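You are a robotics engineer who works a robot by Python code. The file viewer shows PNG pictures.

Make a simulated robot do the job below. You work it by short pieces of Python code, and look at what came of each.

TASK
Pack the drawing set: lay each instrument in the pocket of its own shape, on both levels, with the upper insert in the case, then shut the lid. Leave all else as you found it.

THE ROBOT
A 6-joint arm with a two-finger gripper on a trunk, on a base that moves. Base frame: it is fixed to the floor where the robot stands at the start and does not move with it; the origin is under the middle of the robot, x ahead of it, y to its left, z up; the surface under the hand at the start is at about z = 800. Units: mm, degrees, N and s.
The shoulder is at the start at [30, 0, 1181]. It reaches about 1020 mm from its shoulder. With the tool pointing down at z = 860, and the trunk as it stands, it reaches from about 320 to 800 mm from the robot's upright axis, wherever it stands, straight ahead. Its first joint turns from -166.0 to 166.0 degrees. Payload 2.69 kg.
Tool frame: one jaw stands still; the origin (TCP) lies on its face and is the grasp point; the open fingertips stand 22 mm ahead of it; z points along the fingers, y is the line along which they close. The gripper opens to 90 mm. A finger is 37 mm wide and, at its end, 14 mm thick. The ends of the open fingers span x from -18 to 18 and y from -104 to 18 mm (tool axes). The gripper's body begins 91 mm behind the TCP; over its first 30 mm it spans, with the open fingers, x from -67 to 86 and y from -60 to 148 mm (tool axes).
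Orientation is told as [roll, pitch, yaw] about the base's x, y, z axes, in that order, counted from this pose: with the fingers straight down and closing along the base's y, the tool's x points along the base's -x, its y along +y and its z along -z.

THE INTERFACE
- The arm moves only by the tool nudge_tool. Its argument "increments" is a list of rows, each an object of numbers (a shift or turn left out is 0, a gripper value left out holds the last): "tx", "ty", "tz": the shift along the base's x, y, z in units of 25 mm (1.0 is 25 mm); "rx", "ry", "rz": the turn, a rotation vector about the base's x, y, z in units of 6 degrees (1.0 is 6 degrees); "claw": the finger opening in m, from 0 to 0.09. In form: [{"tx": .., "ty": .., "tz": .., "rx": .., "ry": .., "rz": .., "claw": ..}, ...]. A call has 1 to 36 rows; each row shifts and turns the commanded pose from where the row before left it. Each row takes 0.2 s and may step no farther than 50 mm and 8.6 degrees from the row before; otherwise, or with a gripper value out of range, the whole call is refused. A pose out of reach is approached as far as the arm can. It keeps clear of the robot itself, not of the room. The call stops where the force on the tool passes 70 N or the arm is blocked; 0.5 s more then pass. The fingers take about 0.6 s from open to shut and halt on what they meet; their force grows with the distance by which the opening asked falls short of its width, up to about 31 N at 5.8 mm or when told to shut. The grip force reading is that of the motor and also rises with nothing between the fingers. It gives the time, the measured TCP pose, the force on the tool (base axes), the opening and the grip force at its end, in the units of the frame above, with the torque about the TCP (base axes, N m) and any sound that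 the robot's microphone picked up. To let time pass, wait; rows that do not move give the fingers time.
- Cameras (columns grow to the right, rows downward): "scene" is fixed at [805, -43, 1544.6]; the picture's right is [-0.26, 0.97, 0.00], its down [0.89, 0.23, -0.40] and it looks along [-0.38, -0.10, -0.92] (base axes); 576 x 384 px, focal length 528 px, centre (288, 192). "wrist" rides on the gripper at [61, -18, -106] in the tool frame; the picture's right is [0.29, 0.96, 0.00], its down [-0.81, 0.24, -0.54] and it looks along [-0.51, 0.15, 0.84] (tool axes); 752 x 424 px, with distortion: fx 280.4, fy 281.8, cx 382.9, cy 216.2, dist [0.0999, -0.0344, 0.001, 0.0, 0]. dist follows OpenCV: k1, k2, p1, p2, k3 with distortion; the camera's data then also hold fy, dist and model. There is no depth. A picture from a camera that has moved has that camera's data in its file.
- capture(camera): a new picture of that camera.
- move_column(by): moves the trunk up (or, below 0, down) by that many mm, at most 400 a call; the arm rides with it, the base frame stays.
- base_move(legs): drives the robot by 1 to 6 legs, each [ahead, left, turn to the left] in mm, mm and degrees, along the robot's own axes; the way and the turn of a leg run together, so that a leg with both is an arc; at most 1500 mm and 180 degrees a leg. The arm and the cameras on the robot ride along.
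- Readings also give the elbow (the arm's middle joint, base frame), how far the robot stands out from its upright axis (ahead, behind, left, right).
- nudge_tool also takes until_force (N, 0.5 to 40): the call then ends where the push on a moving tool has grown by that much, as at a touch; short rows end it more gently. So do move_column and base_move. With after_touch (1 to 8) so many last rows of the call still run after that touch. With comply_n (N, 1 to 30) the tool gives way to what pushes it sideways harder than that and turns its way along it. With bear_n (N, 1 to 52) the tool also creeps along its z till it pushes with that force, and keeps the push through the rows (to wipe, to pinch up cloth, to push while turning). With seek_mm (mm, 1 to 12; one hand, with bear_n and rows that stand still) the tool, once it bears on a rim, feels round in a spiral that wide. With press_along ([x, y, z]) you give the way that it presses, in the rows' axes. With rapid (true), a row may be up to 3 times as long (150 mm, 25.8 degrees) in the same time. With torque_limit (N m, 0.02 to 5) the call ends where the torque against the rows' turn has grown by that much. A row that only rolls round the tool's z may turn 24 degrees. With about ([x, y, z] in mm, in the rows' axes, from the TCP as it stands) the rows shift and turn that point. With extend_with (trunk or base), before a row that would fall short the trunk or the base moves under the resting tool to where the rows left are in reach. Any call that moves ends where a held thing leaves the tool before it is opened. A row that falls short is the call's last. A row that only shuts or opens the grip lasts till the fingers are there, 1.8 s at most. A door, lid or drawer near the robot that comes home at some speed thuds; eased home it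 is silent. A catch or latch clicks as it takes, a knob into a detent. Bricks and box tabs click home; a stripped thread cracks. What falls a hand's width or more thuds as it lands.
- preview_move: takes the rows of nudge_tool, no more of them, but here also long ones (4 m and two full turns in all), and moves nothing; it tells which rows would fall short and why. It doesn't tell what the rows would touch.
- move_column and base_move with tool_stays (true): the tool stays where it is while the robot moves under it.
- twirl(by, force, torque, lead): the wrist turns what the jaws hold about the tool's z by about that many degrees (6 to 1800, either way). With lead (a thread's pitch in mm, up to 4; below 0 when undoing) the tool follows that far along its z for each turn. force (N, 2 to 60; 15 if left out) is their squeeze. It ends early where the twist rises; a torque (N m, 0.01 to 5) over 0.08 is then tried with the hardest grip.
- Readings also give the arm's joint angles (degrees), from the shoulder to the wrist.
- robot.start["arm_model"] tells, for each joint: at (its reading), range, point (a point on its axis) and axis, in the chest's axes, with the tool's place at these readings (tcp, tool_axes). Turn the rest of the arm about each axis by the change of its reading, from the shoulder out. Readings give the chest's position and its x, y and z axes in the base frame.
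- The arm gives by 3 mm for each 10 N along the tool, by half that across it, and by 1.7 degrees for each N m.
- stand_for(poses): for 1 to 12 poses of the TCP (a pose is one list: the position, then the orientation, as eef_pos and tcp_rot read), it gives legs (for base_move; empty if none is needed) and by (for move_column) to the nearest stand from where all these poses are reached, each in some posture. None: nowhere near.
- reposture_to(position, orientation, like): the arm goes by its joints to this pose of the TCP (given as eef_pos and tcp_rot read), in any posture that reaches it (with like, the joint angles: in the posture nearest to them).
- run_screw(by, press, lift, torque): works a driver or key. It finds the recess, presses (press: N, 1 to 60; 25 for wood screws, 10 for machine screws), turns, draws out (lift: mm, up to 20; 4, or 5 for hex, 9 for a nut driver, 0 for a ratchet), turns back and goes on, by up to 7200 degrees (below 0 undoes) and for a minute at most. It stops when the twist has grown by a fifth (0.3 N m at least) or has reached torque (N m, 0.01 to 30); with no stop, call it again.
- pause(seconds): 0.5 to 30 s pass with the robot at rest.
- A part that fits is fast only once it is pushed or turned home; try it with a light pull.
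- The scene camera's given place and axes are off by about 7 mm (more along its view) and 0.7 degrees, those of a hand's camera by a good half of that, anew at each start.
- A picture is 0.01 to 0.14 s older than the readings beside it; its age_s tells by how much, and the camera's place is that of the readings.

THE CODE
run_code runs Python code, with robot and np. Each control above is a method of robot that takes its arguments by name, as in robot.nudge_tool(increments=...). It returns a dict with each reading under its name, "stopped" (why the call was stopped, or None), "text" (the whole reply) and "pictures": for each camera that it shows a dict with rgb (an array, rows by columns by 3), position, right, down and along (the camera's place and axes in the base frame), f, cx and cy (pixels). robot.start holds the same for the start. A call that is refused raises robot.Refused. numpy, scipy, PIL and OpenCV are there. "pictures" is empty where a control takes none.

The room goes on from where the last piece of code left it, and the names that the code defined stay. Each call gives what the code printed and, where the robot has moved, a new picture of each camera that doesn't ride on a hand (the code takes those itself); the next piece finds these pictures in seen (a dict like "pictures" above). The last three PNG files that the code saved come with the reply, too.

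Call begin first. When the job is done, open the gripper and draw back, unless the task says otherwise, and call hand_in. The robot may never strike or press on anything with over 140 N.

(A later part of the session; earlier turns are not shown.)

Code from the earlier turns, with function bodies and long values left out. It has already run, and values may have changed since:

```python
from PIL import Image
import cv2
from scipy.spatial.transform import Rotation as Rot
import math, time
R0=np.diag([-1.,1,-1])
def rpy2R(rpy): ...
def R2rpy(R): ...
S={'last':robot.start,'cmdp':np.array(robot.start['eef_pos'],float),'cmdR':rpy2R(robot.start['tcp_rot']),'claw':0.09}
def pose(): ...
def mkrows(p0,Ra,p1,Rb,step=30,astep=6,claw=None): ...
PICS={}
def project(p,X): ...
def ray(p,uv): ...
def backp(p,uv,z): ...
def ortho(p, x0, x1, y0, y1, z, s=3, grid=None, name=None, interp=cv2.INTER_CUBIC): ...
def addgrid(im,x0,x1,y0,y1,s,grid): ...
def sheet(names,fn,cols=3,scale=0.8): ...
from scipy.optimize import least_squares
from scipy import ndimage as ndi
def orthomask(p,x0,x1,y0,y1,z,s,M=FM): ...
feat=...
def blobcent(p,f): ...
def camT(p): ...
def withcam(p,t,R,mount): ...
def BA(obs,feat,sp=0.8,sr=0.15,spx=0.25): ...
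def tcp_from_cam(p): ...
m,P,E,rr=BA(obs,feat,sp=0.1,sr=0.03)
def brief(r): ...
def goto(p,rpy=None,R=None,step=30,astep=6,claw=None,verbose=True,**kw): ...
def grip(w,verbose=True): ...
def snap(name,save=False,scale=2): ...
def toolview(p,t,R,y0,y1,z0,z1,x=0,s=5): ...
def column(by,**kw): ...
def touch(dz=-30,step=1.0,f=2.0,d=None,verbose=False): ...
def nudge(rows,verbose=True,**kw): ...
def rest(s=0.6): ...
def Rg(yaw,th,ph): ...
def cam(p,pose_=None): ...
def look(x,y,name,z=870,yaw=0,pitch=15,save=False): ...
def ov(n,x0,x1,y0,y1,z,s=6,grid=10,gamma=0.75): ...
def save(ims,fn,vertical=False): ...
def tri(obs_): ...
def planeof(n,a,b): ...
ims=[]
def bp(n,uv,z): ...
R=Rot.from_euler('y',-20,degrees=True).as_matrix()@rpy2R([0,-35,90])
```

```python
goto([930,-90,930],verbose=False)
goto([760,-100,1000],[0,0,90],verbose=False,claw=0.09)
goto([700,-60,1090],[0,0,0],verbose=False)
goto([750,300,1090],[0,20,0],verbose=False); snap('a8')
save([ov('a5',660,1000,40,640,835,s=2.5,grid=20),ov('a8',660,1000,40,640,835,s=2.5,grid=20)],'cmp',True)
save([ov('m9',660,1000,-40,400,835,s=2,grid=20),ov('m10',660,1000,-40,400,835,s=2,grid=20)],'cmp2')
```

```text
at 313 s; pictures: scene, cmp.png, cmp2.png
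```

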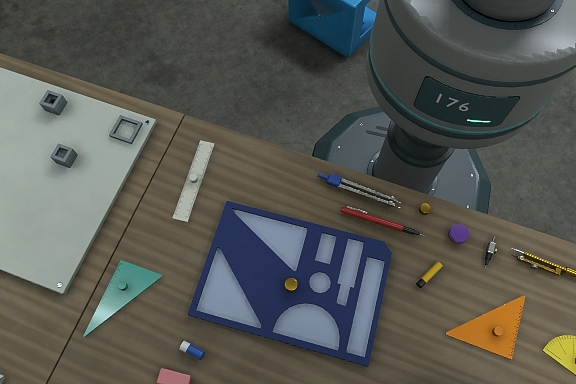

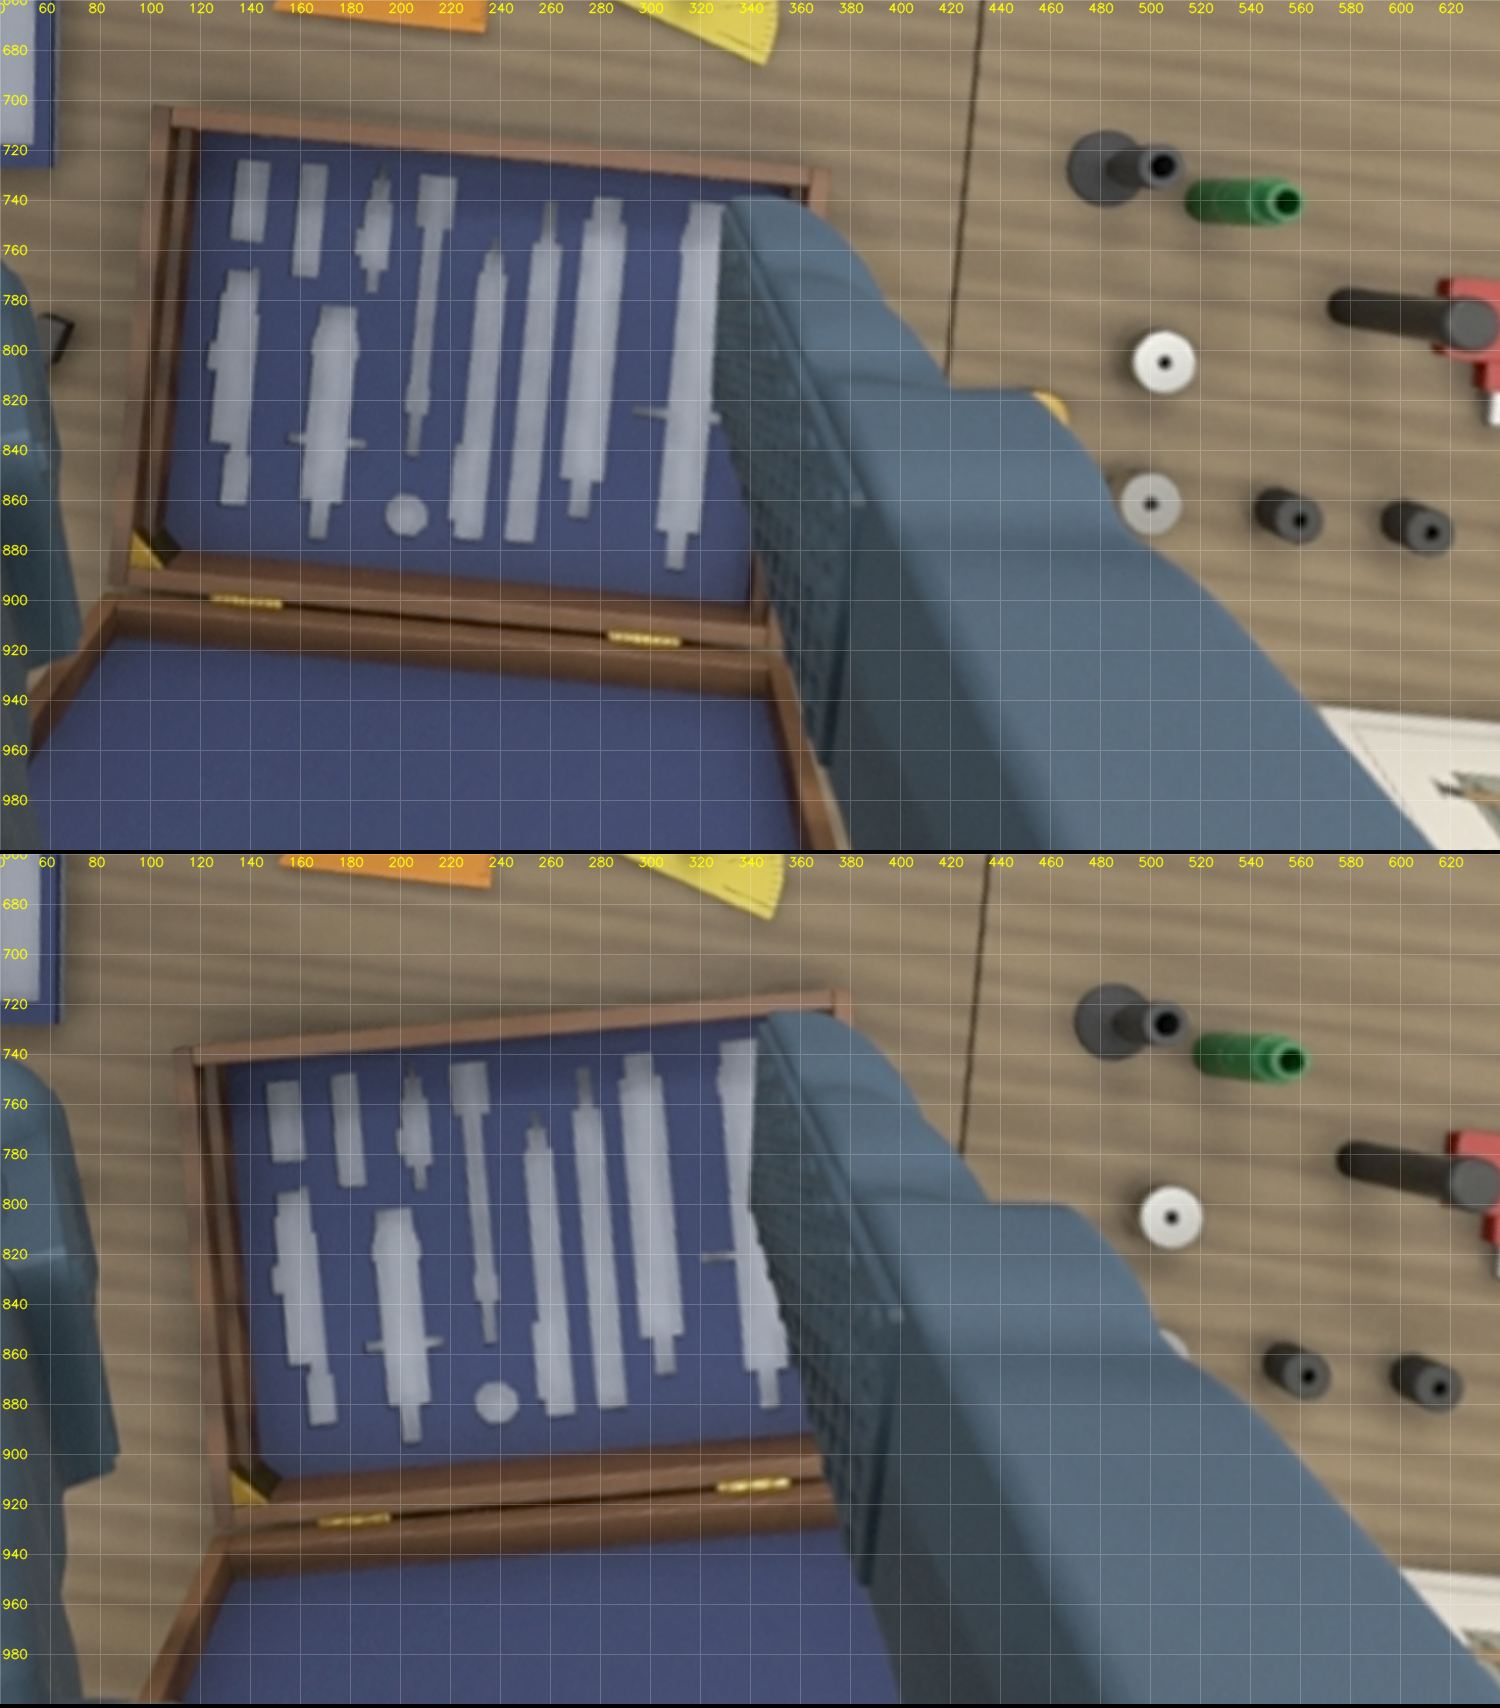

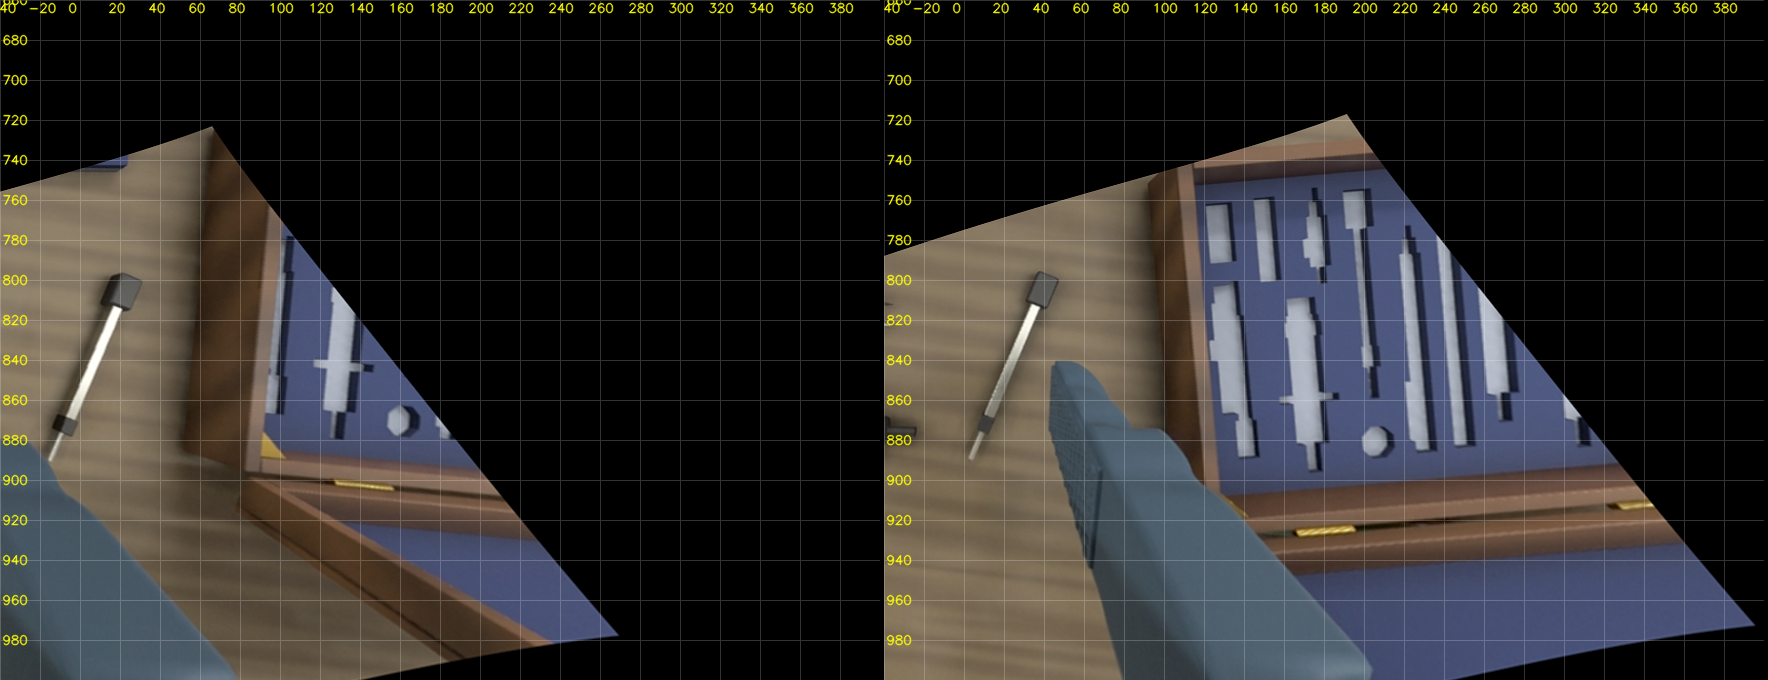

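```python
def scene():
    sc=robot.capture(camera='scene')['pictures']['scene']; sc['tcp']=pose(); sc['gap']=S['last']['finger_gap']; return sc
BG=[scene() for _ in range(4)]
goto([700,100,1090],[0,0,0],verbose=False,claw=0.015)
SIL=[]
for p,yaw,tilt in [([640,-100,930],0,0),([640,-100,930],-45,0),([640,-100,930],-90,0),([640,-100,930],-135,0),([700,-100,960],-135,-30),([700,-100,960],-90,-30),([700,-100,960],-45,-30),([700,-100,960],0,-30),([700,-100,960],45,-30),([700,-100,960],90,-30),([700,-100,960],135,-30),([640,-100,930],135,0),([640,-100,930],90,0),([640,-100,930],45,0)]:
    R=Rot.from_euler('z',-20,degrees=True).as_matrix()@Rot.from_euler('y',tilt,degrees=True).as_matrix()@rpy2R([0,0,yaw])
    r=goto(p,R=R,verbose=False); SIL.append(scene())
ims=[s['rgb'] for s in SIL]+[BG[0]['rgb']]
Image.fromarray(np.vstack([np.hstack(ims[i:i+3]) for i in range(0,15,3)])).save('sil.png')
```

```text
RESYNC [-6.4  2.1 -2.4] [-0.1 -0.4  0.2] None
RESYNC [38.7 -1.2 17.9] [ -4.9 -19.8  -0.2] None
RESYNC [32.9 -1.1 16.3] [-10.2 -16.4  39.9] None
RESYNC [29.1 -2.8 13.3] [-14.7 -12.7  75.8] None
at 342 s; pictures: scene, sil.png
```

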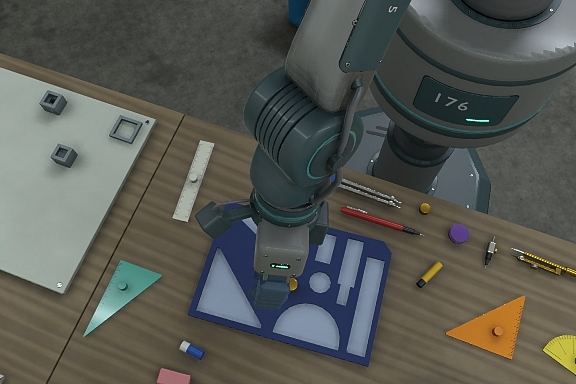

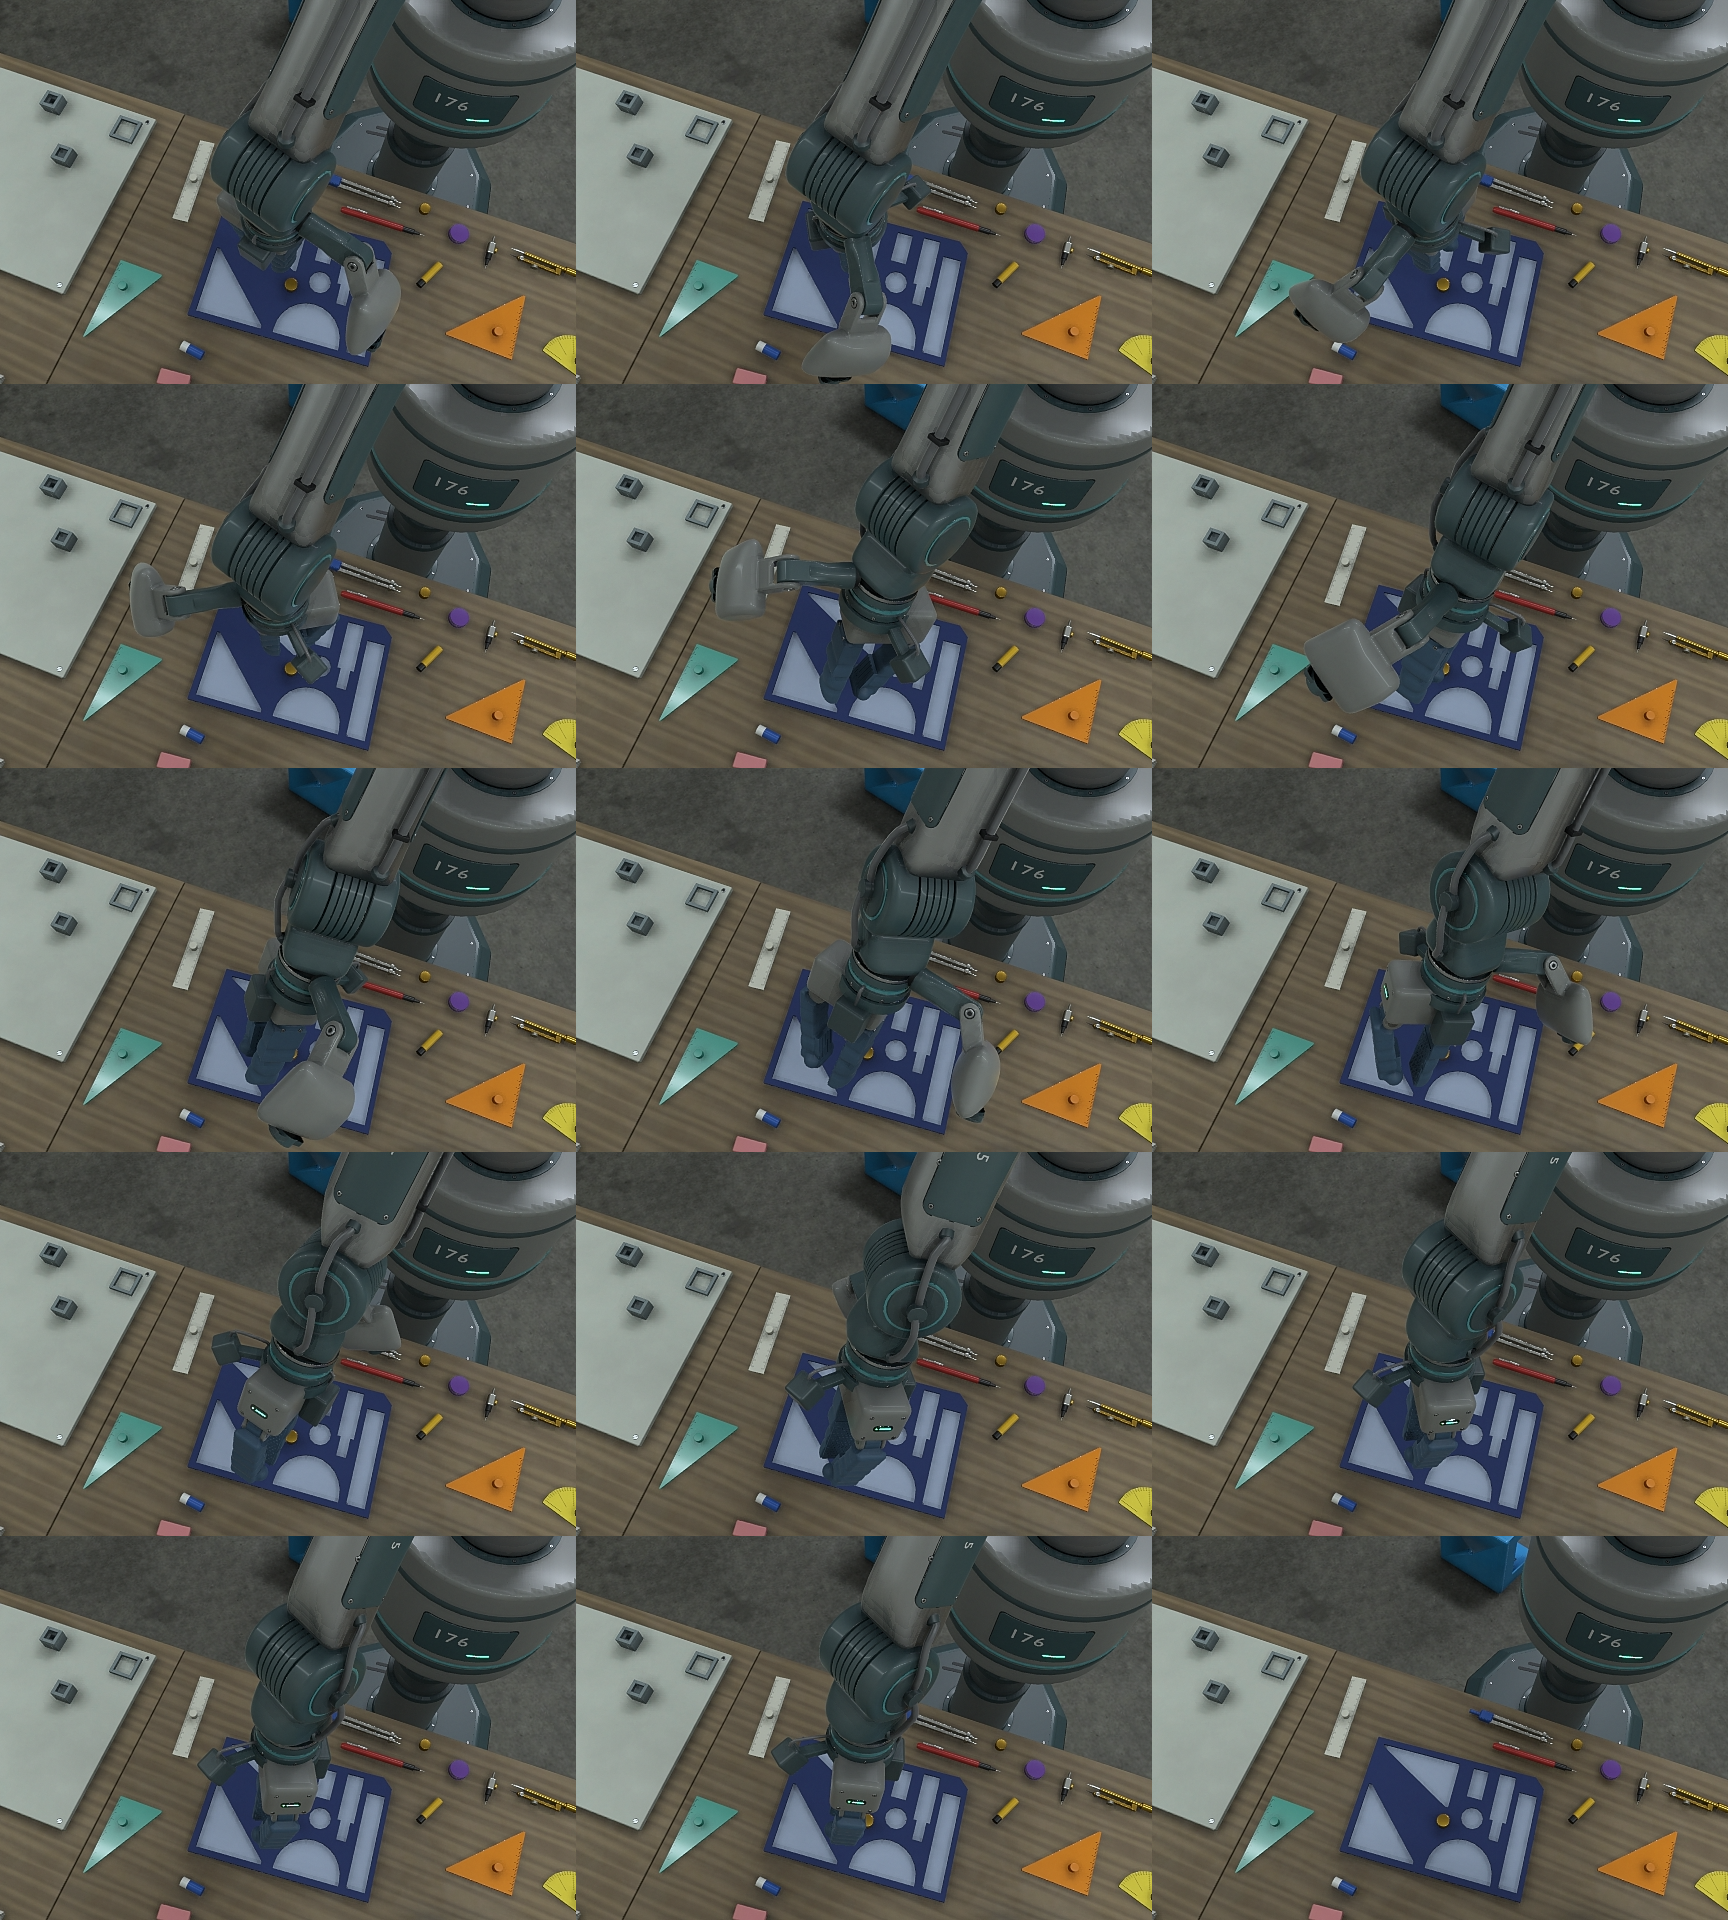

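```python
print(S['last']['text'])
# calibrate scene cam with a few known points
sc0=dict(BG[0]); bg=np.mean([b['rgb'].astype(float) for b in BG],0); sc0['rgb']=bg.astype(np.uint8)
pts=[];uvs=[]
for k in ['circ','eras','rul','half','t45']:
    f=list(feat[k]); f[0]-=17; f[1]-=6
    b=blobcent(sc0,f)
    if b is not None: pts.append(P[k]+[0,0,-1.5]); uvs.append(b[0])
for X,uv in [((510.5,137,813),(1376,699)),((484.5,83,810),(1276,624)),((767,-199,806),(556,1041))]:
    pts.append(X); uvs.append(np.array(uv)/3-1/3)
def scam(v,s=None):
    q=dict(s if s is not None else sc0); c,Rc=camT(sc0); Rc=Rot.from_rotvec(v[3:],degrees=True).as_matrix()@Rc
    q['position']=c+v[:3]; q['right'],q['down'],q['along']=Rc.T; return q
sol=least_squares(lambda v: np.concatenate([(project(scam(v),np.array(pts,float))-np.array(uvs)).ravel()/0.4,v[:3]/7,v[3:]/0.7]),np.zeros(6))
SV=sol.x; print(len(pts),SV.round(2),sol.fun[:-6].round(1))
gx=np.arange(-140,120,4.);gy=np.arange(-130,200,4.);gz=np.arange(-200,40,4.)
V=np.stack(np.meshgrid(gx,gy,gz,indexing='ij'),-1).reshape(-1,3); cnt=np.zeros(len(V),int)
for s in SIL:
    a=s['rgb'].astype(float); a*=np.median(bg[100:250,:80])/np.median(a[100:250,:80])
    d=np.abs(cv2.GaussianBlur(a,(0,0),1)-cv2.GaussianBlur(bg,(0,0),1)).max(-1)
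    mk=ndi.binary_fill_holes(ndi.binary_closing(d>11,iterations=2))
    t,R=s['tcp']; uv=np.round(project(scam(SV),V@R.T+t)).astype(int)
    ins=(uv[:,0]>2)&(uv[:,0]<573)&(uv[:,1]>2)&(uv[:,1]<381)
    cnt[ins]+=~mk[uv[ins,1],uv[ins,0]]
occ=(cnt<=0).reshape(len(gx),len(gy),len(gz))
def show2(a,x0,y0):
    im=cv2.resize((np.clip(a*12+(a>0)*60,0,255)).astype(np.uint8),None,fx=8,fy=8,interpolation=cv2.INTER_NEAREST); im=np.dstack([im]*3)
    return addgrid(im,x0-2,x0-2+a.shape[0]*4,y0-2,y0-2+a.shape[1]*4,2,20)
save([show2(occ.sum(0).T,gz[0],gy[0]),show2(occ.sum(1).T,gz[0],gx[0]),show2(occ[:,:,gz>-170].sum(2),gx[0],gy[0])],'hull')
```

```text
t: 342.0
eef_pos: [669.1, -102.8, 943.3]
tcp_rot: [-16.8, 6.8, 100.5]
ft_force: [0.6, -0.2, -0.2]
torque: [0.02, 0.0, -0.03]
finger_gap: 14.5
grasp_force: 0.0
joint angles: [24.7, 29.4, 0.0, 118.1, -163.8, -15.2, 38.6]
elbow: [380.3, 12.8, 1465.0]
out of reach, approached as far as the arm can: row 2 (row 2: joint 4 at its end (1 is at the shoulder); short by 2.0 mm and 4.0 degrees)
joints allow a turn about the tool's z of: [130.0, -210.0]
trunk travel left (down, up): [-201.0, 339.0]
robot x, y, heading: [137.5, 110.5, 0.1]
stands out: [568.0, 270.0, 270.0, 285.0]
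chest position: [142.0, 109.4, 1131.8]
chest axes: [[1.0, -0.0015, -0.0027], [0.0015, 1.0, 0.0011], [0.0027, -0.0011, 1.0]]
7 [ 3.49 -2.32  4.8   0.41 -0.75  0.13] [ 0.1  0.1  0.1  0.9 -0.2 -0.7  0.6  0.6  1.1 -1.1 -0.9  0.8 -0.8 -0.4]
at 342 s; pictures: hull.png
```

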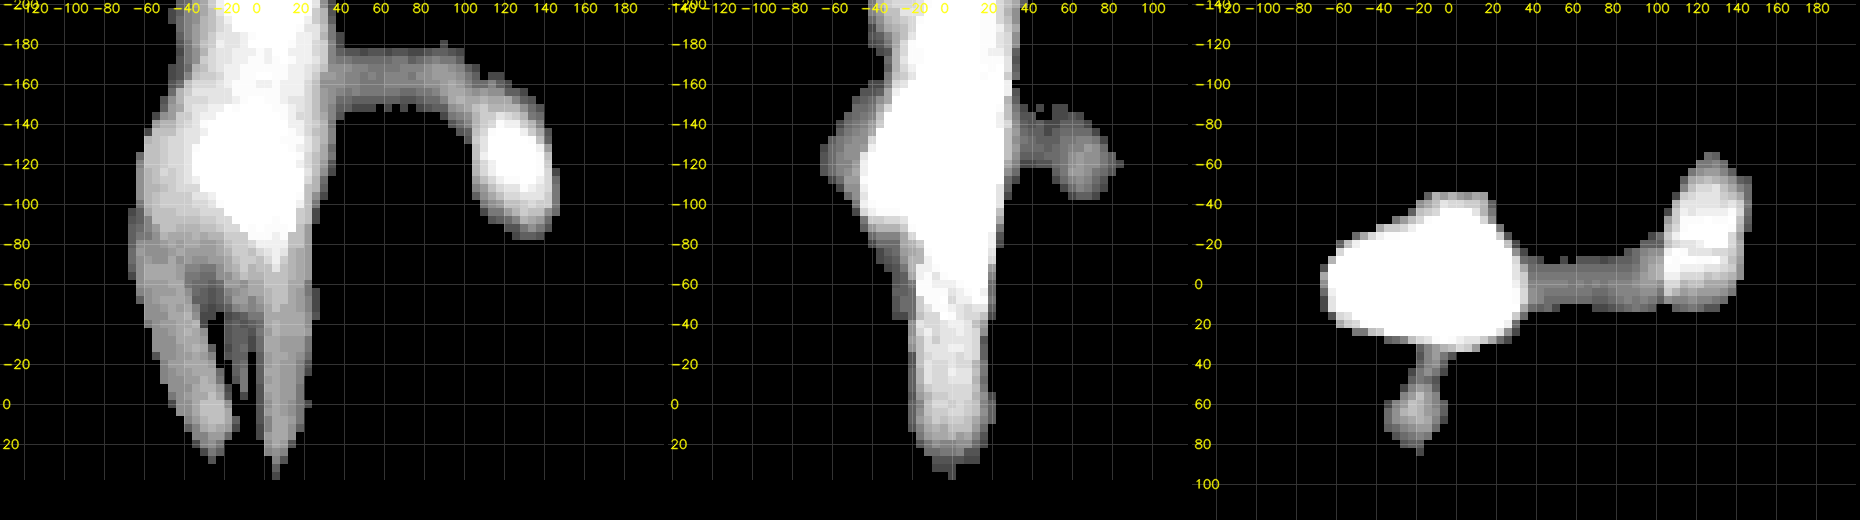

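```python
AM=robot.start['arm_model']; JI=[0,1,3,4,5,6]
JAT=np.array(AM['at']); JP=np.array(AM['point']); JA=np.array(AM['axis']); JR=np.array(AM['range'])
TA=np.array(AM['tool_axes']).T; U,_,Vt=np.linalg.svd(TA); TA=U@Vt
def chest(r=None):
    r=r or S['last']; A=np.array(r['chest axes']).T; U,_,Vt=np.linalg.svd(A); return np.array(r['chest position']),U@Vt
def rodr(a,t):
    K=np.array([[0,-a[2],a[1]],[a[2],0,-a[0]],[-a[1],a[0],0]]); return np.eye(3)+math.sin(t)*K+(1-math.cos(t))*K@K
JAn=[a/np.linalg.norm(a) if np.linalg.norm(a)>0 else a for a in JA]
def fk(q,ch=None):
    t,R=ch or chest(); R=R.copy(); t=t.copy(); pts={}; axs={}
    for i in JI:
        pts[i]=R@JP[i]+t; axs[i]=R@JAn[i]
        Ri=rodr(JAn[i],math.radians(q[i]-JAT[i])); t=t+R@(JP[i]-Ri@JP[i]); R=R@Ri
    return R@np.array(AM['tcp'])+t,R@TA,pts,axs
def ik(p,Rt,q0,ch=None,it=40):
    q=np.array(q0,float); ch=ch or chest()
    for _ in range(it):
        t,R,pts,axs=fk(q,ch)
        e=np.concatenate([(p-t)/200,Rot.from_matrix(Rt@R.T).as_rotvec()])
        if np.linalg.norm(e)<2e-4: break
        J=np.stack([np.concatenate([np.cross(axs[i],t-pts[i])/200,axs[i]]) for i in JI],1)
        dq=np.linalg.solve(J.T@J+1e-5*np.eye(6),J.T@e); dq*=min(1,0.3/np.abs(dq).max())
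        q[JI]+=np.degrees(dq)
    return q,np.linalg.norm(e)
def inrange(q,m=1): return all(JR[i,0]+m<=q[i]<=JR[i,1]-m for i in JI)
def iksols(p,Rt,ch=None):
    ch=ch or chest(); w=np.array(p)-238*Rt[:,2]; l=ch[1].T@(w-ch[0]); az=-math.degrees(math.atan2(l[1],l[0]-27)); out=[]
    for j4,j5 in [(0,40),(170,-40),(90,40),(-90,40),(90,-40),(-90,-40),(170,40),(0,-40)]:
        q,e=ik(np.array(p,float),Rt,[az,40,0,100,j4,j5,0],ch,80); q=(q+180)%360-180
        if e<2e-3 and not any(np.abs((q-o+180)%360-180).max()<3 for o in out): out.append(q)
        if len(out)==2: break
    return out
q=S['last']['joint angles']; print(fk(q)[0].round(1),R2rpy(fk(q)[1]).round(1))
def boxpts(x0,x1,y0,y1,z0,z1,s=8):
    ax=[np.linspace(a,b,max(2,int(math.ceil((b-a)/s))+1)) for a,b in [(x0,x1),(y0,y1),(z0,z1)]]
    G=np.stack(np.meshgrid(*ax,indexing='ij'),-1); m=np.zeros(G.shape[:3],bool); m[[0,-1]]=1; m[:,[0,-1]]=1; m[:,:,[0,-1]]=1
    return G[m]
PIV=np.array([-50.,-87.]); LJ=103.0
def zg(g): return PIV[1]+math.sqrt(LJ**2-(-g-PIV[0])**2)
def jawpts(g):
    tip=np.array([-g,zg(g)]); u=(tip-PIV)/LJ; n=np.array([-u[1],u[0]])  # n: outward
    B=np.vstack([boxpts(-12.5,12.5,0,14,0,15,4),boxpts(-18,18,0,18,15,50,6),boxpts(-18,18,-5,22,50,105,8)])
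    yz=tip+B[:,1:2]*n-B[:,2:3]*u
    return np.column_stack([B[:,0],yz])
FIX=np.vstack([boxpts(-16,16,0,14,10,22,4),boxpts(-18,18,0,18,-30,10,6),boxpts(-22,20,0,22,-91,-30,8)])
BODY=np.vstack([boxpts(-46,33,-25,36,-170,-91),boxpts(-30,28,-64,-25,-150,-75),boxpts(-14,14,36,105,-180,-148),boxpts(-67,14,105,148,-165,-85),boxpts(33,86,-38,-2,-150,-100),boxpts(-42,42,-42,42,-200,-170)])
rng=np.random.default_rng(0); SPH=rng.normal(size=(150,3)); SPH/=np.linalg.norm(SPH,axis=1,keepdims=True)
def handpts(p,R,g,q=None):
    D={'fix':FIX@R.T+p,'jaw':jawpts(g)@R.T+p,'body':BODY@R.T+p}
    w=p-238*R[:,2]; A=[w+62*SPH]
    if q is not None:
        el=fk(q)[2][3]
        for s in np.linspace(0.15,1,7): A.append(w+(el-w)*s+55*SPH[:60])
    D['arm']=np.vstack(A); return D
# case frame: origin = middle of the case at z=0, u along depth (away), v along width
CASE={'c':np.array([821.,254.]),'a':5.0,'lid':105.}
def tocase(X):
    a=math.radians(CASE['a']); d=X[...,:2]-CASE['c']
    return np.stack([d[...,0]*math.cos(a)+d[...,1]*math.sin(a),-d[...,0]*math.sin(a)+d[...,1]*math.cos(a),X[...,2]],-1)
def sdbox(X,lo,hi):
    c=(np.array(lo)+hi)/2; h=(np.array(hi)-lo)/2; d=np.abs(X-c)-h
    return np.linalg.norm(np.maximum(d,0),axis=-1)+np.minimum(d.max(-1),0)
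def envd(X):
    D={}; C=tocase(X)
    edge=X[:,0]-(452+0.092*X[:,1])
    D['table']=np.maximum(X[:,2]-799.6,-edge)
    D['back']=(1095+0.092*X[:,1])-X[:,0]
    D['cnear']=sdbox(C,[-98,-138,800],[-90,138,836]); D['cfar']=sdbox(C,[90,-138,800],[98,138,836])
    D['cright']=np.minimum(sdbox(C,[-98,-138,800],[98,-130,836]),sdbox(C,[-90,-130,800],[90,-124,822]))
    D['cleft']=np.minimum(sdbox(C,[-98,130,800],[98,138,836]),sdbox(C,[-90,124,800],[90,130,822]))
    D['cfloor']=sdbox(C,[-98,-138,800],[98,138,CASE.get('floor',812)])
    la=math.radians(CASE['lid']); du=C[:,0]-99.5; dz=C[:,2]-836
    L=np.stack([-du*math.cos(la)+dz*math.sin(la),C[:,1],du*math.sin(la)+dz*math.cos(la)],-1)
    D['lid']=np.minimum(sdbox(L,[0,-138,0],[198,138,20]),sdbox(L,[198,-18,-2],[214,18,18]))
    D['leftstuff']=sdbox(X,[700,455,800],[1150,1200,900]); D['card']=sdbox(X,[930,560,800],[1150,1000,1050])
    D['rightstuff']=sdbox(X,[400,-1000,800],[745,-375,850]); D['rcard']=sdbox(X,[850,-800,800],[1080,-405,1000])
    for k,(lo,hi) in OBST.items(): D[k]=sdbox(X,lo,hi)
    return D
OBST={'insert':([550,-212,800],[731,52,809]),'knob':([640,-91,800],[660,-71,832])}
def clear(p,R,g,q=None):
    out={}
    for hn,X in handpts(np.array(p,float),R,g,q).items():
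        for en,d in envd(X).items(): out[(hn,en)]=float(d.min())
    return out
def showclear(o,n=5): return [(k,round(v,1)) for k,v in sorted(o.items(),key=lambda kv:kv[1])[:n]]
def checkpath(p1,R1,g,p0=None,R0_=None,q0=None,step=12,astep=4):
    p0=S['cp'] if p0 is None else np.array(p0,float); Ra=S['cR'] if R0_ is None else R0_; q=np.array(S['last']['joint angles'] if q0 is None else q0,float)
    rv=Rot.from_matrix(R1@Ra.T).as_rotvec(); n=max(1,int(math.ceil(max(np.linalg.norm(p1-p0)/step,np.degrees(np.linalg.norm(rv))/astep))))
    worst={}; prob=[]
    for i in range(1,n+1):
        p=p0+(np.array(p1)-p0)*i/n; R=Rot.from_rotvec(rv*i/n).as_matrix()@Ra
        qn,e=ik(p,R,q)
        if e>3e-3: prob.append('reach@%d/%d'%(i,n))
        elif not inrange(qn): prob.append('limit@%d/%d %s'%(i,n,qn.round(0)))
        elif np.abs(qn-q).max()>40: prob.append('jump@%d/%d'%(i,n))
        q=qn
        for k,v in clear(p,R,g,q).items(): worst[k]=min(worst.get(k,1e9),v)
    return worst,prob,q
print(showclear(clear(S['cp'],S['cR'],15,q)))
print(checkpath(np.array([620,-100,1100.]),S['cR'],15)[1:])
```

```text
[667.2 -99.8 946. ] [-17.    7.1 100.6]
[(('fix', 'knob'), 84.5), (('jaw', 'knob'), 107.4), (('fix', 'insert'), 107.5), (('fix', 'table'), 116.9), (('jaw', 'insert'), 127.0)]
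(['limit@1/14 [  25.   28.    0.  118. -164.  -17.   39.]', 'limit@2/14 [  25.   27.    0.  118. -165.  -18.   40.]', 'limit@3/14 [  25.   25.    0.  118. -166.  -19.   40.]', 'limit@4/14 [  26.   24.    0.  119. -167.  -20.   41.]', 'limit@5/14 [  26.   22.    0.  119. -167.  -22.   42.]', 'limit@6/14 [  26.   21.    0.  119. -168.  -23.   42.]', 'limit@7/14 [  26.   19.    0.  119. -169.  -24.   43.]', 'limit@8/14 [  26.   18.    0.  119. -169.  -26.   43.]', 'limit@9/14 [  27.   16.    0.  119. -169.  -27.   43.]', 'limit@10/14 [  27.   15.    0.  119. -170.  -29.   44.]', 'limit@11/14 [  27.   14.    0.  119. -170.  -30.   44.]', 'limit@12/14 [  27.   12.    0.  119. -170.  -32.   44.]', 'limit@13/14 [  27.   11.    0.  119. -171.  -33.   44.]', 'limit@14/14 [  27.   10.    0.  118. -171.  -35.   44.]'], array([  27.44535524,    9.73073807,    0.        ,  118.25709436,
       -171.04122359,  -34.97124107,   44.39419421]))
at 342 s; pictures: none, as the robot has not moved
```

```python
def checkjoint(q0,q1,g):
    worst={}; n=int(np.abs(np.array(q1)-q0).max()/4)+2
    for s in np.linspace(0,1,n):
        q=np.array(q0)+(np.array(q1)-q0)*s; t,R,_,_=fk(q)
        for k,v in clear(t,R,g,q).items(): worst[k]=min(worst.get(k,1e9),v)
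    return worst
def repost(p,R,like):
    r=robot.reposture_to(position=[float(v) for v in p],orientation=[float(v) for v in R2rpy(R)],like=[float(v) for v in like]); S['last']=r
    t,Rr=pose(); S['cp'],S['cR']=(np.array(p,float),R) if np.linalg.norm(t-p)<5 else (t,Rr); brief(r); print(r['joint angles']); return r
tp=np.array([600,-60,1060.]); tR=rpy2R([0,0,0]); sols=iksols(tp,tR); print([s.round(0) for s in sols])
print(showclear(checkjoint(np.array(S['last']['joint angles']),sols[0],15)))
repost(tp,tR,sols[0]);
```

```text
[array([ 22.,  16.,   0., 114.,   0.,  50., -22.]), array([  22.,   16.,    0.,  114., -180.,  -50.,  158.])]
[(('fix', 'knob'), 87.1), (('jaw', 'knob'), 109.6), (('fix', 'insert'), 110.1), (('fix', 'table'), 119.5), (('jaw', 'insert'), 129.7)]
t 346.3 pos [600.6, -60.5, 1059.4] rot [0.1, 0.2, 0.2] F [0.2, -0.3, -0.5] gap 14.5 gf 0.0 stop None
[21.5, 16.0, 0.0, 114.2, 0.0, 49.8, -21.8]
at 346 s; pictures: scene
```

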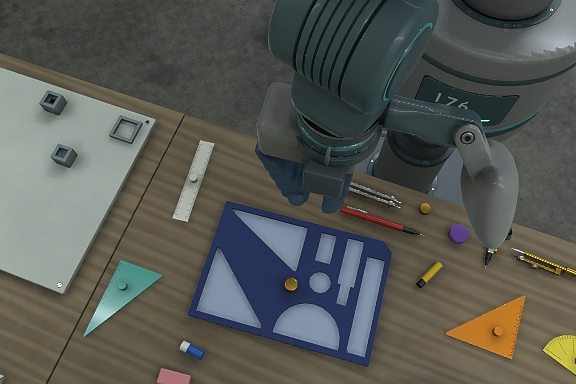

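```python
def fortho(c,o,ang,u0,u1,v0,v1,z,s=6,img=None,interp=cv2.INTER_CUBIC):
    # frame with origin o, u axis at angle ang; picture: down=+u, right=+v
    us=u0+(np.arange(int((u1-u0)*s))+.5)/s; vs=v0+(np.arange(int((v1-v0)*s))+.5)/s
    U,Vv=np.meshgrid(us,vs,indexing='ij'); a=math.radians(ang)
    X=np.stack([o[0]+U*math.cos(a)-Vv*math.sin(a),o[1]+U*math.sin(a)+Vv*math.cos(a),np.full_like(U,z)],-1)
    uv=np.nan_to_num(project(c,X),nan=-100).astype(np.float32)
    return cv2.remap(np.ascontiguousarray(c['rgb'] if img is None else img),uv[...,0],uv[...,1],interp)
def fov(n,o,ang,u0,u1,v0,v1,z,s=6,grid=10,gamma=0.7):
    im=fortho(cam(PICS[n]) if isinstance(n,str) else n,o,ang,u0,u1,v0,v1,z,s); im=(255*(im/255.)**gamma).astype(np.uint8)
    return addgrid(im,u0,u1,v0,v1,s,grid) if grid else im
save([fov('k1',CASE['c'],CASE['a'],-105,105,-145,145,812,s=5),],'f1')
save([fov('k3',CASE['c'],CASE['a'],-105,105,-145,145,812,s=5),],'f2')
```

```text
at 346 s; pictures: f1.png, f2.png
```

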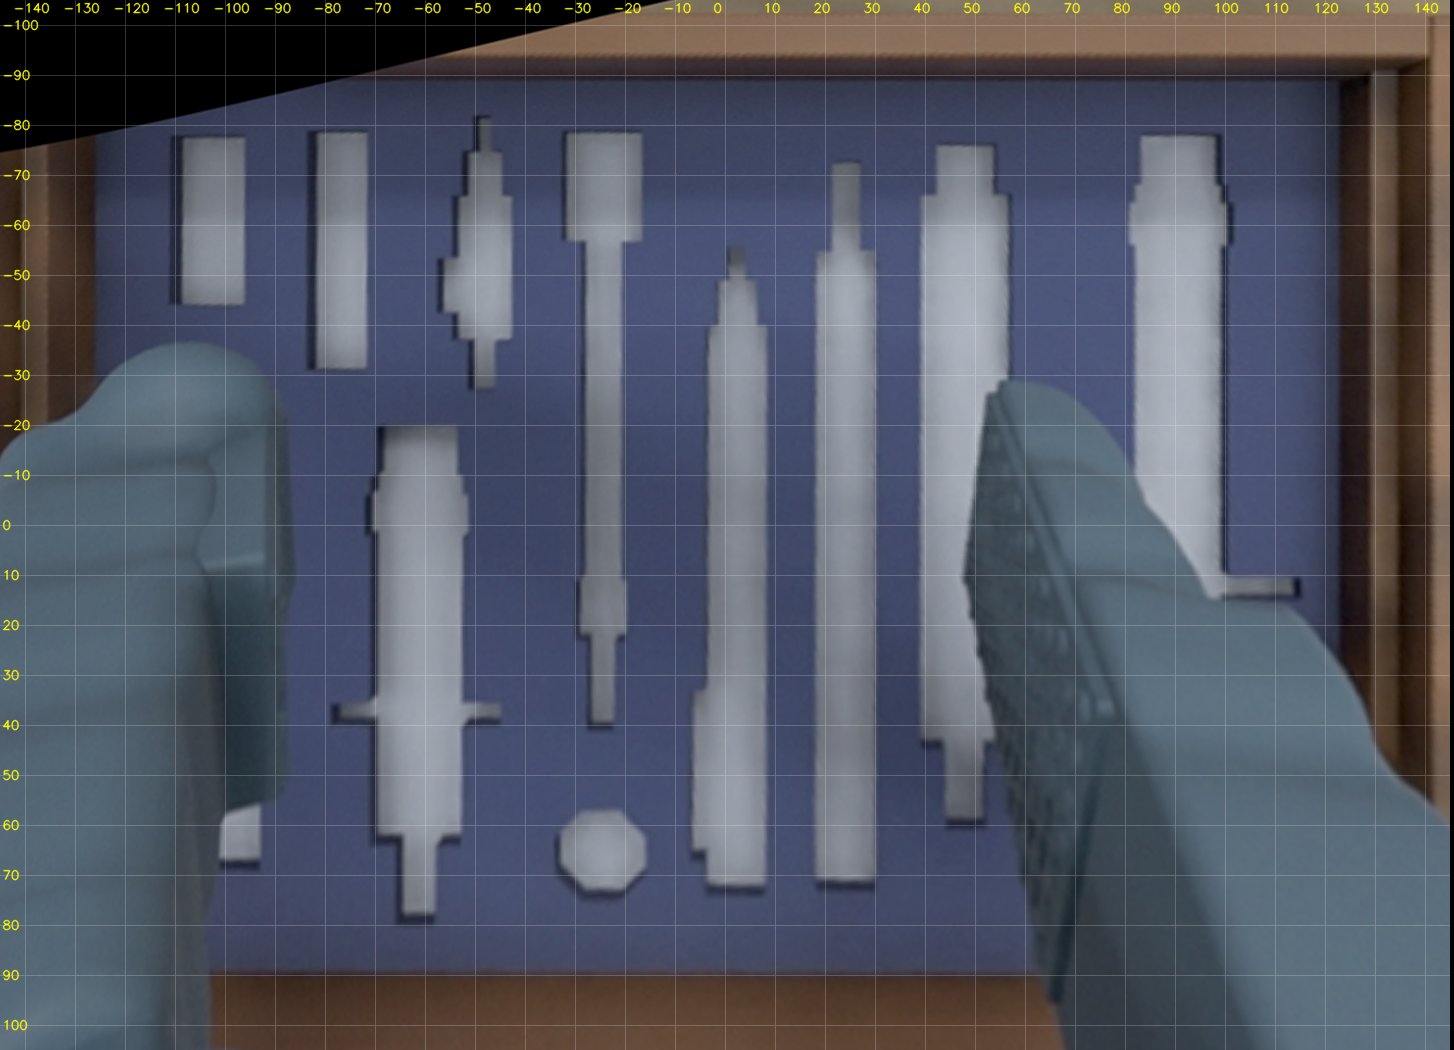

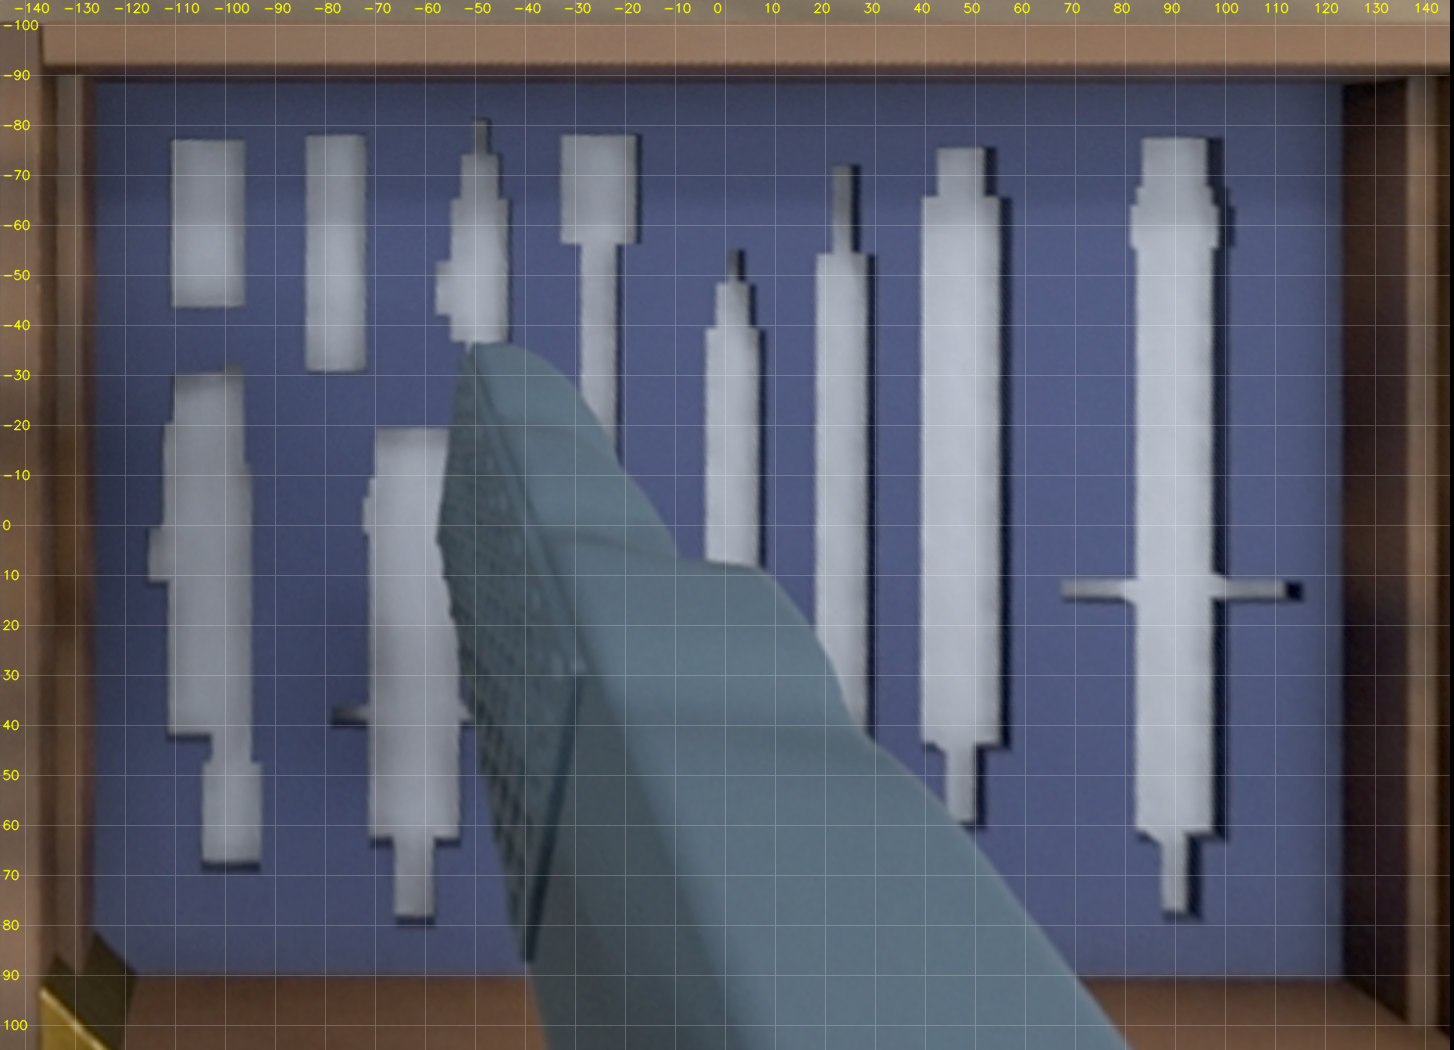

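```python
ZT=799.6
def jawcorners(g,x=-12.5):
    tip=np.array([-g,zg(g)]); u=(tip-PIV)/LJ; n=np.array([-u[1],u[0]]); o=tip+14*n
    return np.array([x,*tip]),np.array([x,*o])
FC=np.array([-16,0,22.])
def bestroll(th,g0):
    for ph in np.arange(0,40,0.25):
        R=Rg(0,th,ph); i,o=jawcorners(g0)
        if (R@o)[2]<(R@FC)[2]: return ph
def cornerh(th,ph,g):
    R=Rg(0,th,ph); i,o=jawcorners(g); return (R@i-R@FC)
print('zg',[round(zg(g),1) for g in (0,12,30,55,75,90)])
for w in (9,10,12,16,22):
    print(w,[(th,bestroll(th,w+2.5),cornerh(th,bestroll(th,w+2.5),w).round(1).tolist()) for th in (0,30,45,55,62)])
def rows_from(poses,claw=None):
    rows=[]; p0,Ra=S['cp'],S['cR']
    for p,R in poses:
        rows+=mkrows(p0,Ra,p,R,45,8,claw); p0,Ra=p,R
    return rows
def checkposes(poses,g,q0=None,coll=True):
    q=np.array(S['last']['joint angles'] if q0 is None else q0,float); worst={}; prob=[]; mj5=999
    for i,(p,R) in enumerate(poses):
        qn,e=ik(p,R,q)
        if e>3e-3: prob.append('reach@%d'%i)
        elif not inrange(qn,2): prob.append('limit@%d %s'%(i,qn.round(0)))
        elif np.abs(qn-q).max()>30: prob.append('jump@%d'%i)
        if prob: return worst,prob,qn
        q=qn
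        if coll:
            for k,v in clear(p,R,g,q).items(): worst[k]=min(worst.get(k,1e9),v)
    return worst,prob,q
def params(R):
    a=Rot.from_matrix(R@R0.T).as_euler('ZXY',degrees=True); return np.array([a[0],a[2],a[1]])  # yaw, th, ph
def interp(way,step=22,astep=6):
    out=[]
    for (p0,a0),(p1,a1) in zip(way[:-1],way[1:]):
        p0,p1,a0,a1=[np.array(v,float) for v in (p0,p1,a0,a1)]
        n=max(1,int(math.ceil(max(np.linalg.norm(p1-p0)/step,np.linalg.norm(a1-a0)/astep))))
        for i in range(1,n+1): out.append((p0+(p1-p0)*i/n,Rg(*(a0+(a1-a0)*i/n))))
    return out
def runposes(poses,claw=None,verbose=False,**kw):
    rows=rows_from(poses,claw); r=None
    while rows:
        r=nudge(rows[:36],verbose=verbose,**kw); rows=rows[36:]
        if r['stopped'] or 'out of reach' in r['text']: brief(r); raise RuntimeError('move ended early')
    return r
def travel(p,a,zs=(880,930,1000),claw=None,margin=8,dry=False,step=22,mids=None,g=None):
    # up, across, down; tries both ways of turning and a few middle points
    p=np.array(p,float); a=np.array(a,float); p0=S['cp'].copy(); a0=params(S['cR'])
    g=g if g is not None else max(S['last']['finger_gap'],(claw or 0)*1000)
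    d=(a[0]-a0[0]+180)%360-180; msgs=[]
    c0_=clear(p0,S['cR'],g); c1_=clear(p,Rg(*a),g)
    for mid in (mids or [None,(620,60),(600,250),(640,-120)]):
      for z in zs:
        for dy in ([d,d-360*np.sign(d)] if abs(d)>1 else [d]):
            a1=np.array([a0[0]+dy,a[1],a[2]]); A=[p0[0],p0[1],max(z,p0[2]) if p0[2]<z+60 else z]; B=[p[0],p[1],max(z,p[2])]
            if mid is None: way=[(p0,a0),(A,a0),(B,a1),(p,a1)]
            else: way=[(p0,a0),(A,a0),([*mid,z],a0),([*mid,z],a1),(B,a1),(p,a1)]
            way=[w for i,w in enumerate(way) if i==0 or np.linalg.norm(np.array(w[0])-way[i-1][0])+np.linalg.norm(np.array(w[1])-way[i-1][1])>1e-6]
            if len(way)<2: return S['last']
            poses=interp(way,step)
            _,prob,q=checkposes(poses,g,coll=False)
            if prob: msgs.append((mid,z,round(dy),prob[0])); continue
            worst,prob,q=checkposes(poses,g)
            bad=[(k,round(v,1)) for k,v in worst.items() if v<min(margin,c0_[k]-0.5,c1_[k]-0.5)]
            if bad: msgs.append((mid,z,round(dy),bad[:2])); continue
            if dry: print('ok',mid,z,round(dy),q.round(0),showclear(worst,3)); return True
            r=runposes(poses,None if claw is None else claw)
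            return r
    print('NO PATH',msgs[:8]); raise RuntimeError('no path')
def grasp_pose(c,H,th,ph,off,s=0,z=None):
    # fixed finger's low corner lies 'off' right of the line through c with heading H, 's' ahead of c
    R=Rg(H-180,th,ph); f=np.array([math.cos(math.radians(H)),math.sin(math.radians(H)),0]); l=np.array([-f[1],f[0],0])
    Pc=np.array([c[0],c[1],ZT if z is None else z])+s*f-off*l
    return Pc-R@FC,np.array([H-180,th,ph])
p,a=grasp_pose((583,106),148,52,16,7.5,s=6)
print(p,a,showclear(clear(p,Rg(*a),13),8)); print([q.round(0) for q in iksols(p,Rg(*a))])
travel(p+[0,0,30],a,dry=True)
```

```text
zg [np.float64(3.0), np.float64(8.7), np.float64(14.0), np.float64(15.9), np.float64(12.9), np.float64(7.9)]
9 [(0, np.float64(18.75), [-3.5, -13.2, 10.8]), (30, np.float64(20.0), [4.2, -13.4, 10.4]), (45, np.float64(18.75), [7.8, -12.6, 9.2]), (55, np.float64(17.25), [9.9, -11.9, 8.0]), (62, np.float64(16.0), [11.2, -11.4, 7.0])]
10 [(0, np.float64(17.5), [-3.5, -13.8, 10.4]), (30, np.float64(18.75), [4.0, -14.0, 10.0]), (45, np.float64(17.75), [7.5, -13.3, 8.8]), (55, np.float64(16.25), [9.5, -12.7, 7.7]), (62, np.float64(15.0), [10.8, -12.2, 6.8])]
12 [(0, np.float64(15.25), [-3.5, -15.1, 9.6]), (30, np.float64(16.75), [3.6, -15.3, 9.2]), (45, np.float64(15.75), [6.9, -14.8, 8.2]), (55, np.float64(14.75), [8.9, -14.3, 7.1]), (62, np.float64(13.5), [10.1, -13.8, 6.3])]
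16 [(0, np.float64(12.0), [-3.5, -18.1, 8.2]), (30, np.float64(13.5), [2.9, -18.3, 7.9]), (45, np.float64(12.75), [5.9, -18.0, 7.0]), (55, np.float64(12.0), [7.6, -17.7, 6.1]), (62, np.float64(11.25), [8.8, -17.4, 5.3])]
22 [(0, np.float64(8.75), [-3.5, -23.2, 6.4]), (30, np.float64(10.25), [1.9, -23.5, 6.2]), (45, np.float64(9.75), [4.5, -23.3, 5.6]), (55, np.float64(9.25), [6.1, -23.1, 4.9]), (62, np.float64(8.75), [7.1, -22.9, 4.3])]
[584.4142877  105.45978756 824.73961232] [-32  52  16] [(('fix', 'table'), 0.0), (('jaw', 'table'), 0.1), (('jaw', 'insert'), 4.5), (('body', 'cnear'), 17.6), (('body', 'insert'), 19.8), (('body', 'cright'), 25.3), (('body', 'table'), 29.2), (('fix', 'insert'), 35.9)]
[array([14., 62.,  0., 93., 24., 76., -7.]), array([  14.,   62.,    0.,   93., -156.,  -76.,  173.])]
ok None 880 -32 [14. 58.  0. 95. 24. 78. -7.] [(('jaw', 'insert'), 29.2), (('jaw', 'table'), 29.5), (('fix', 'table'), 30.0)]
at 346 s; pictures: none, as the robot has not moved
```

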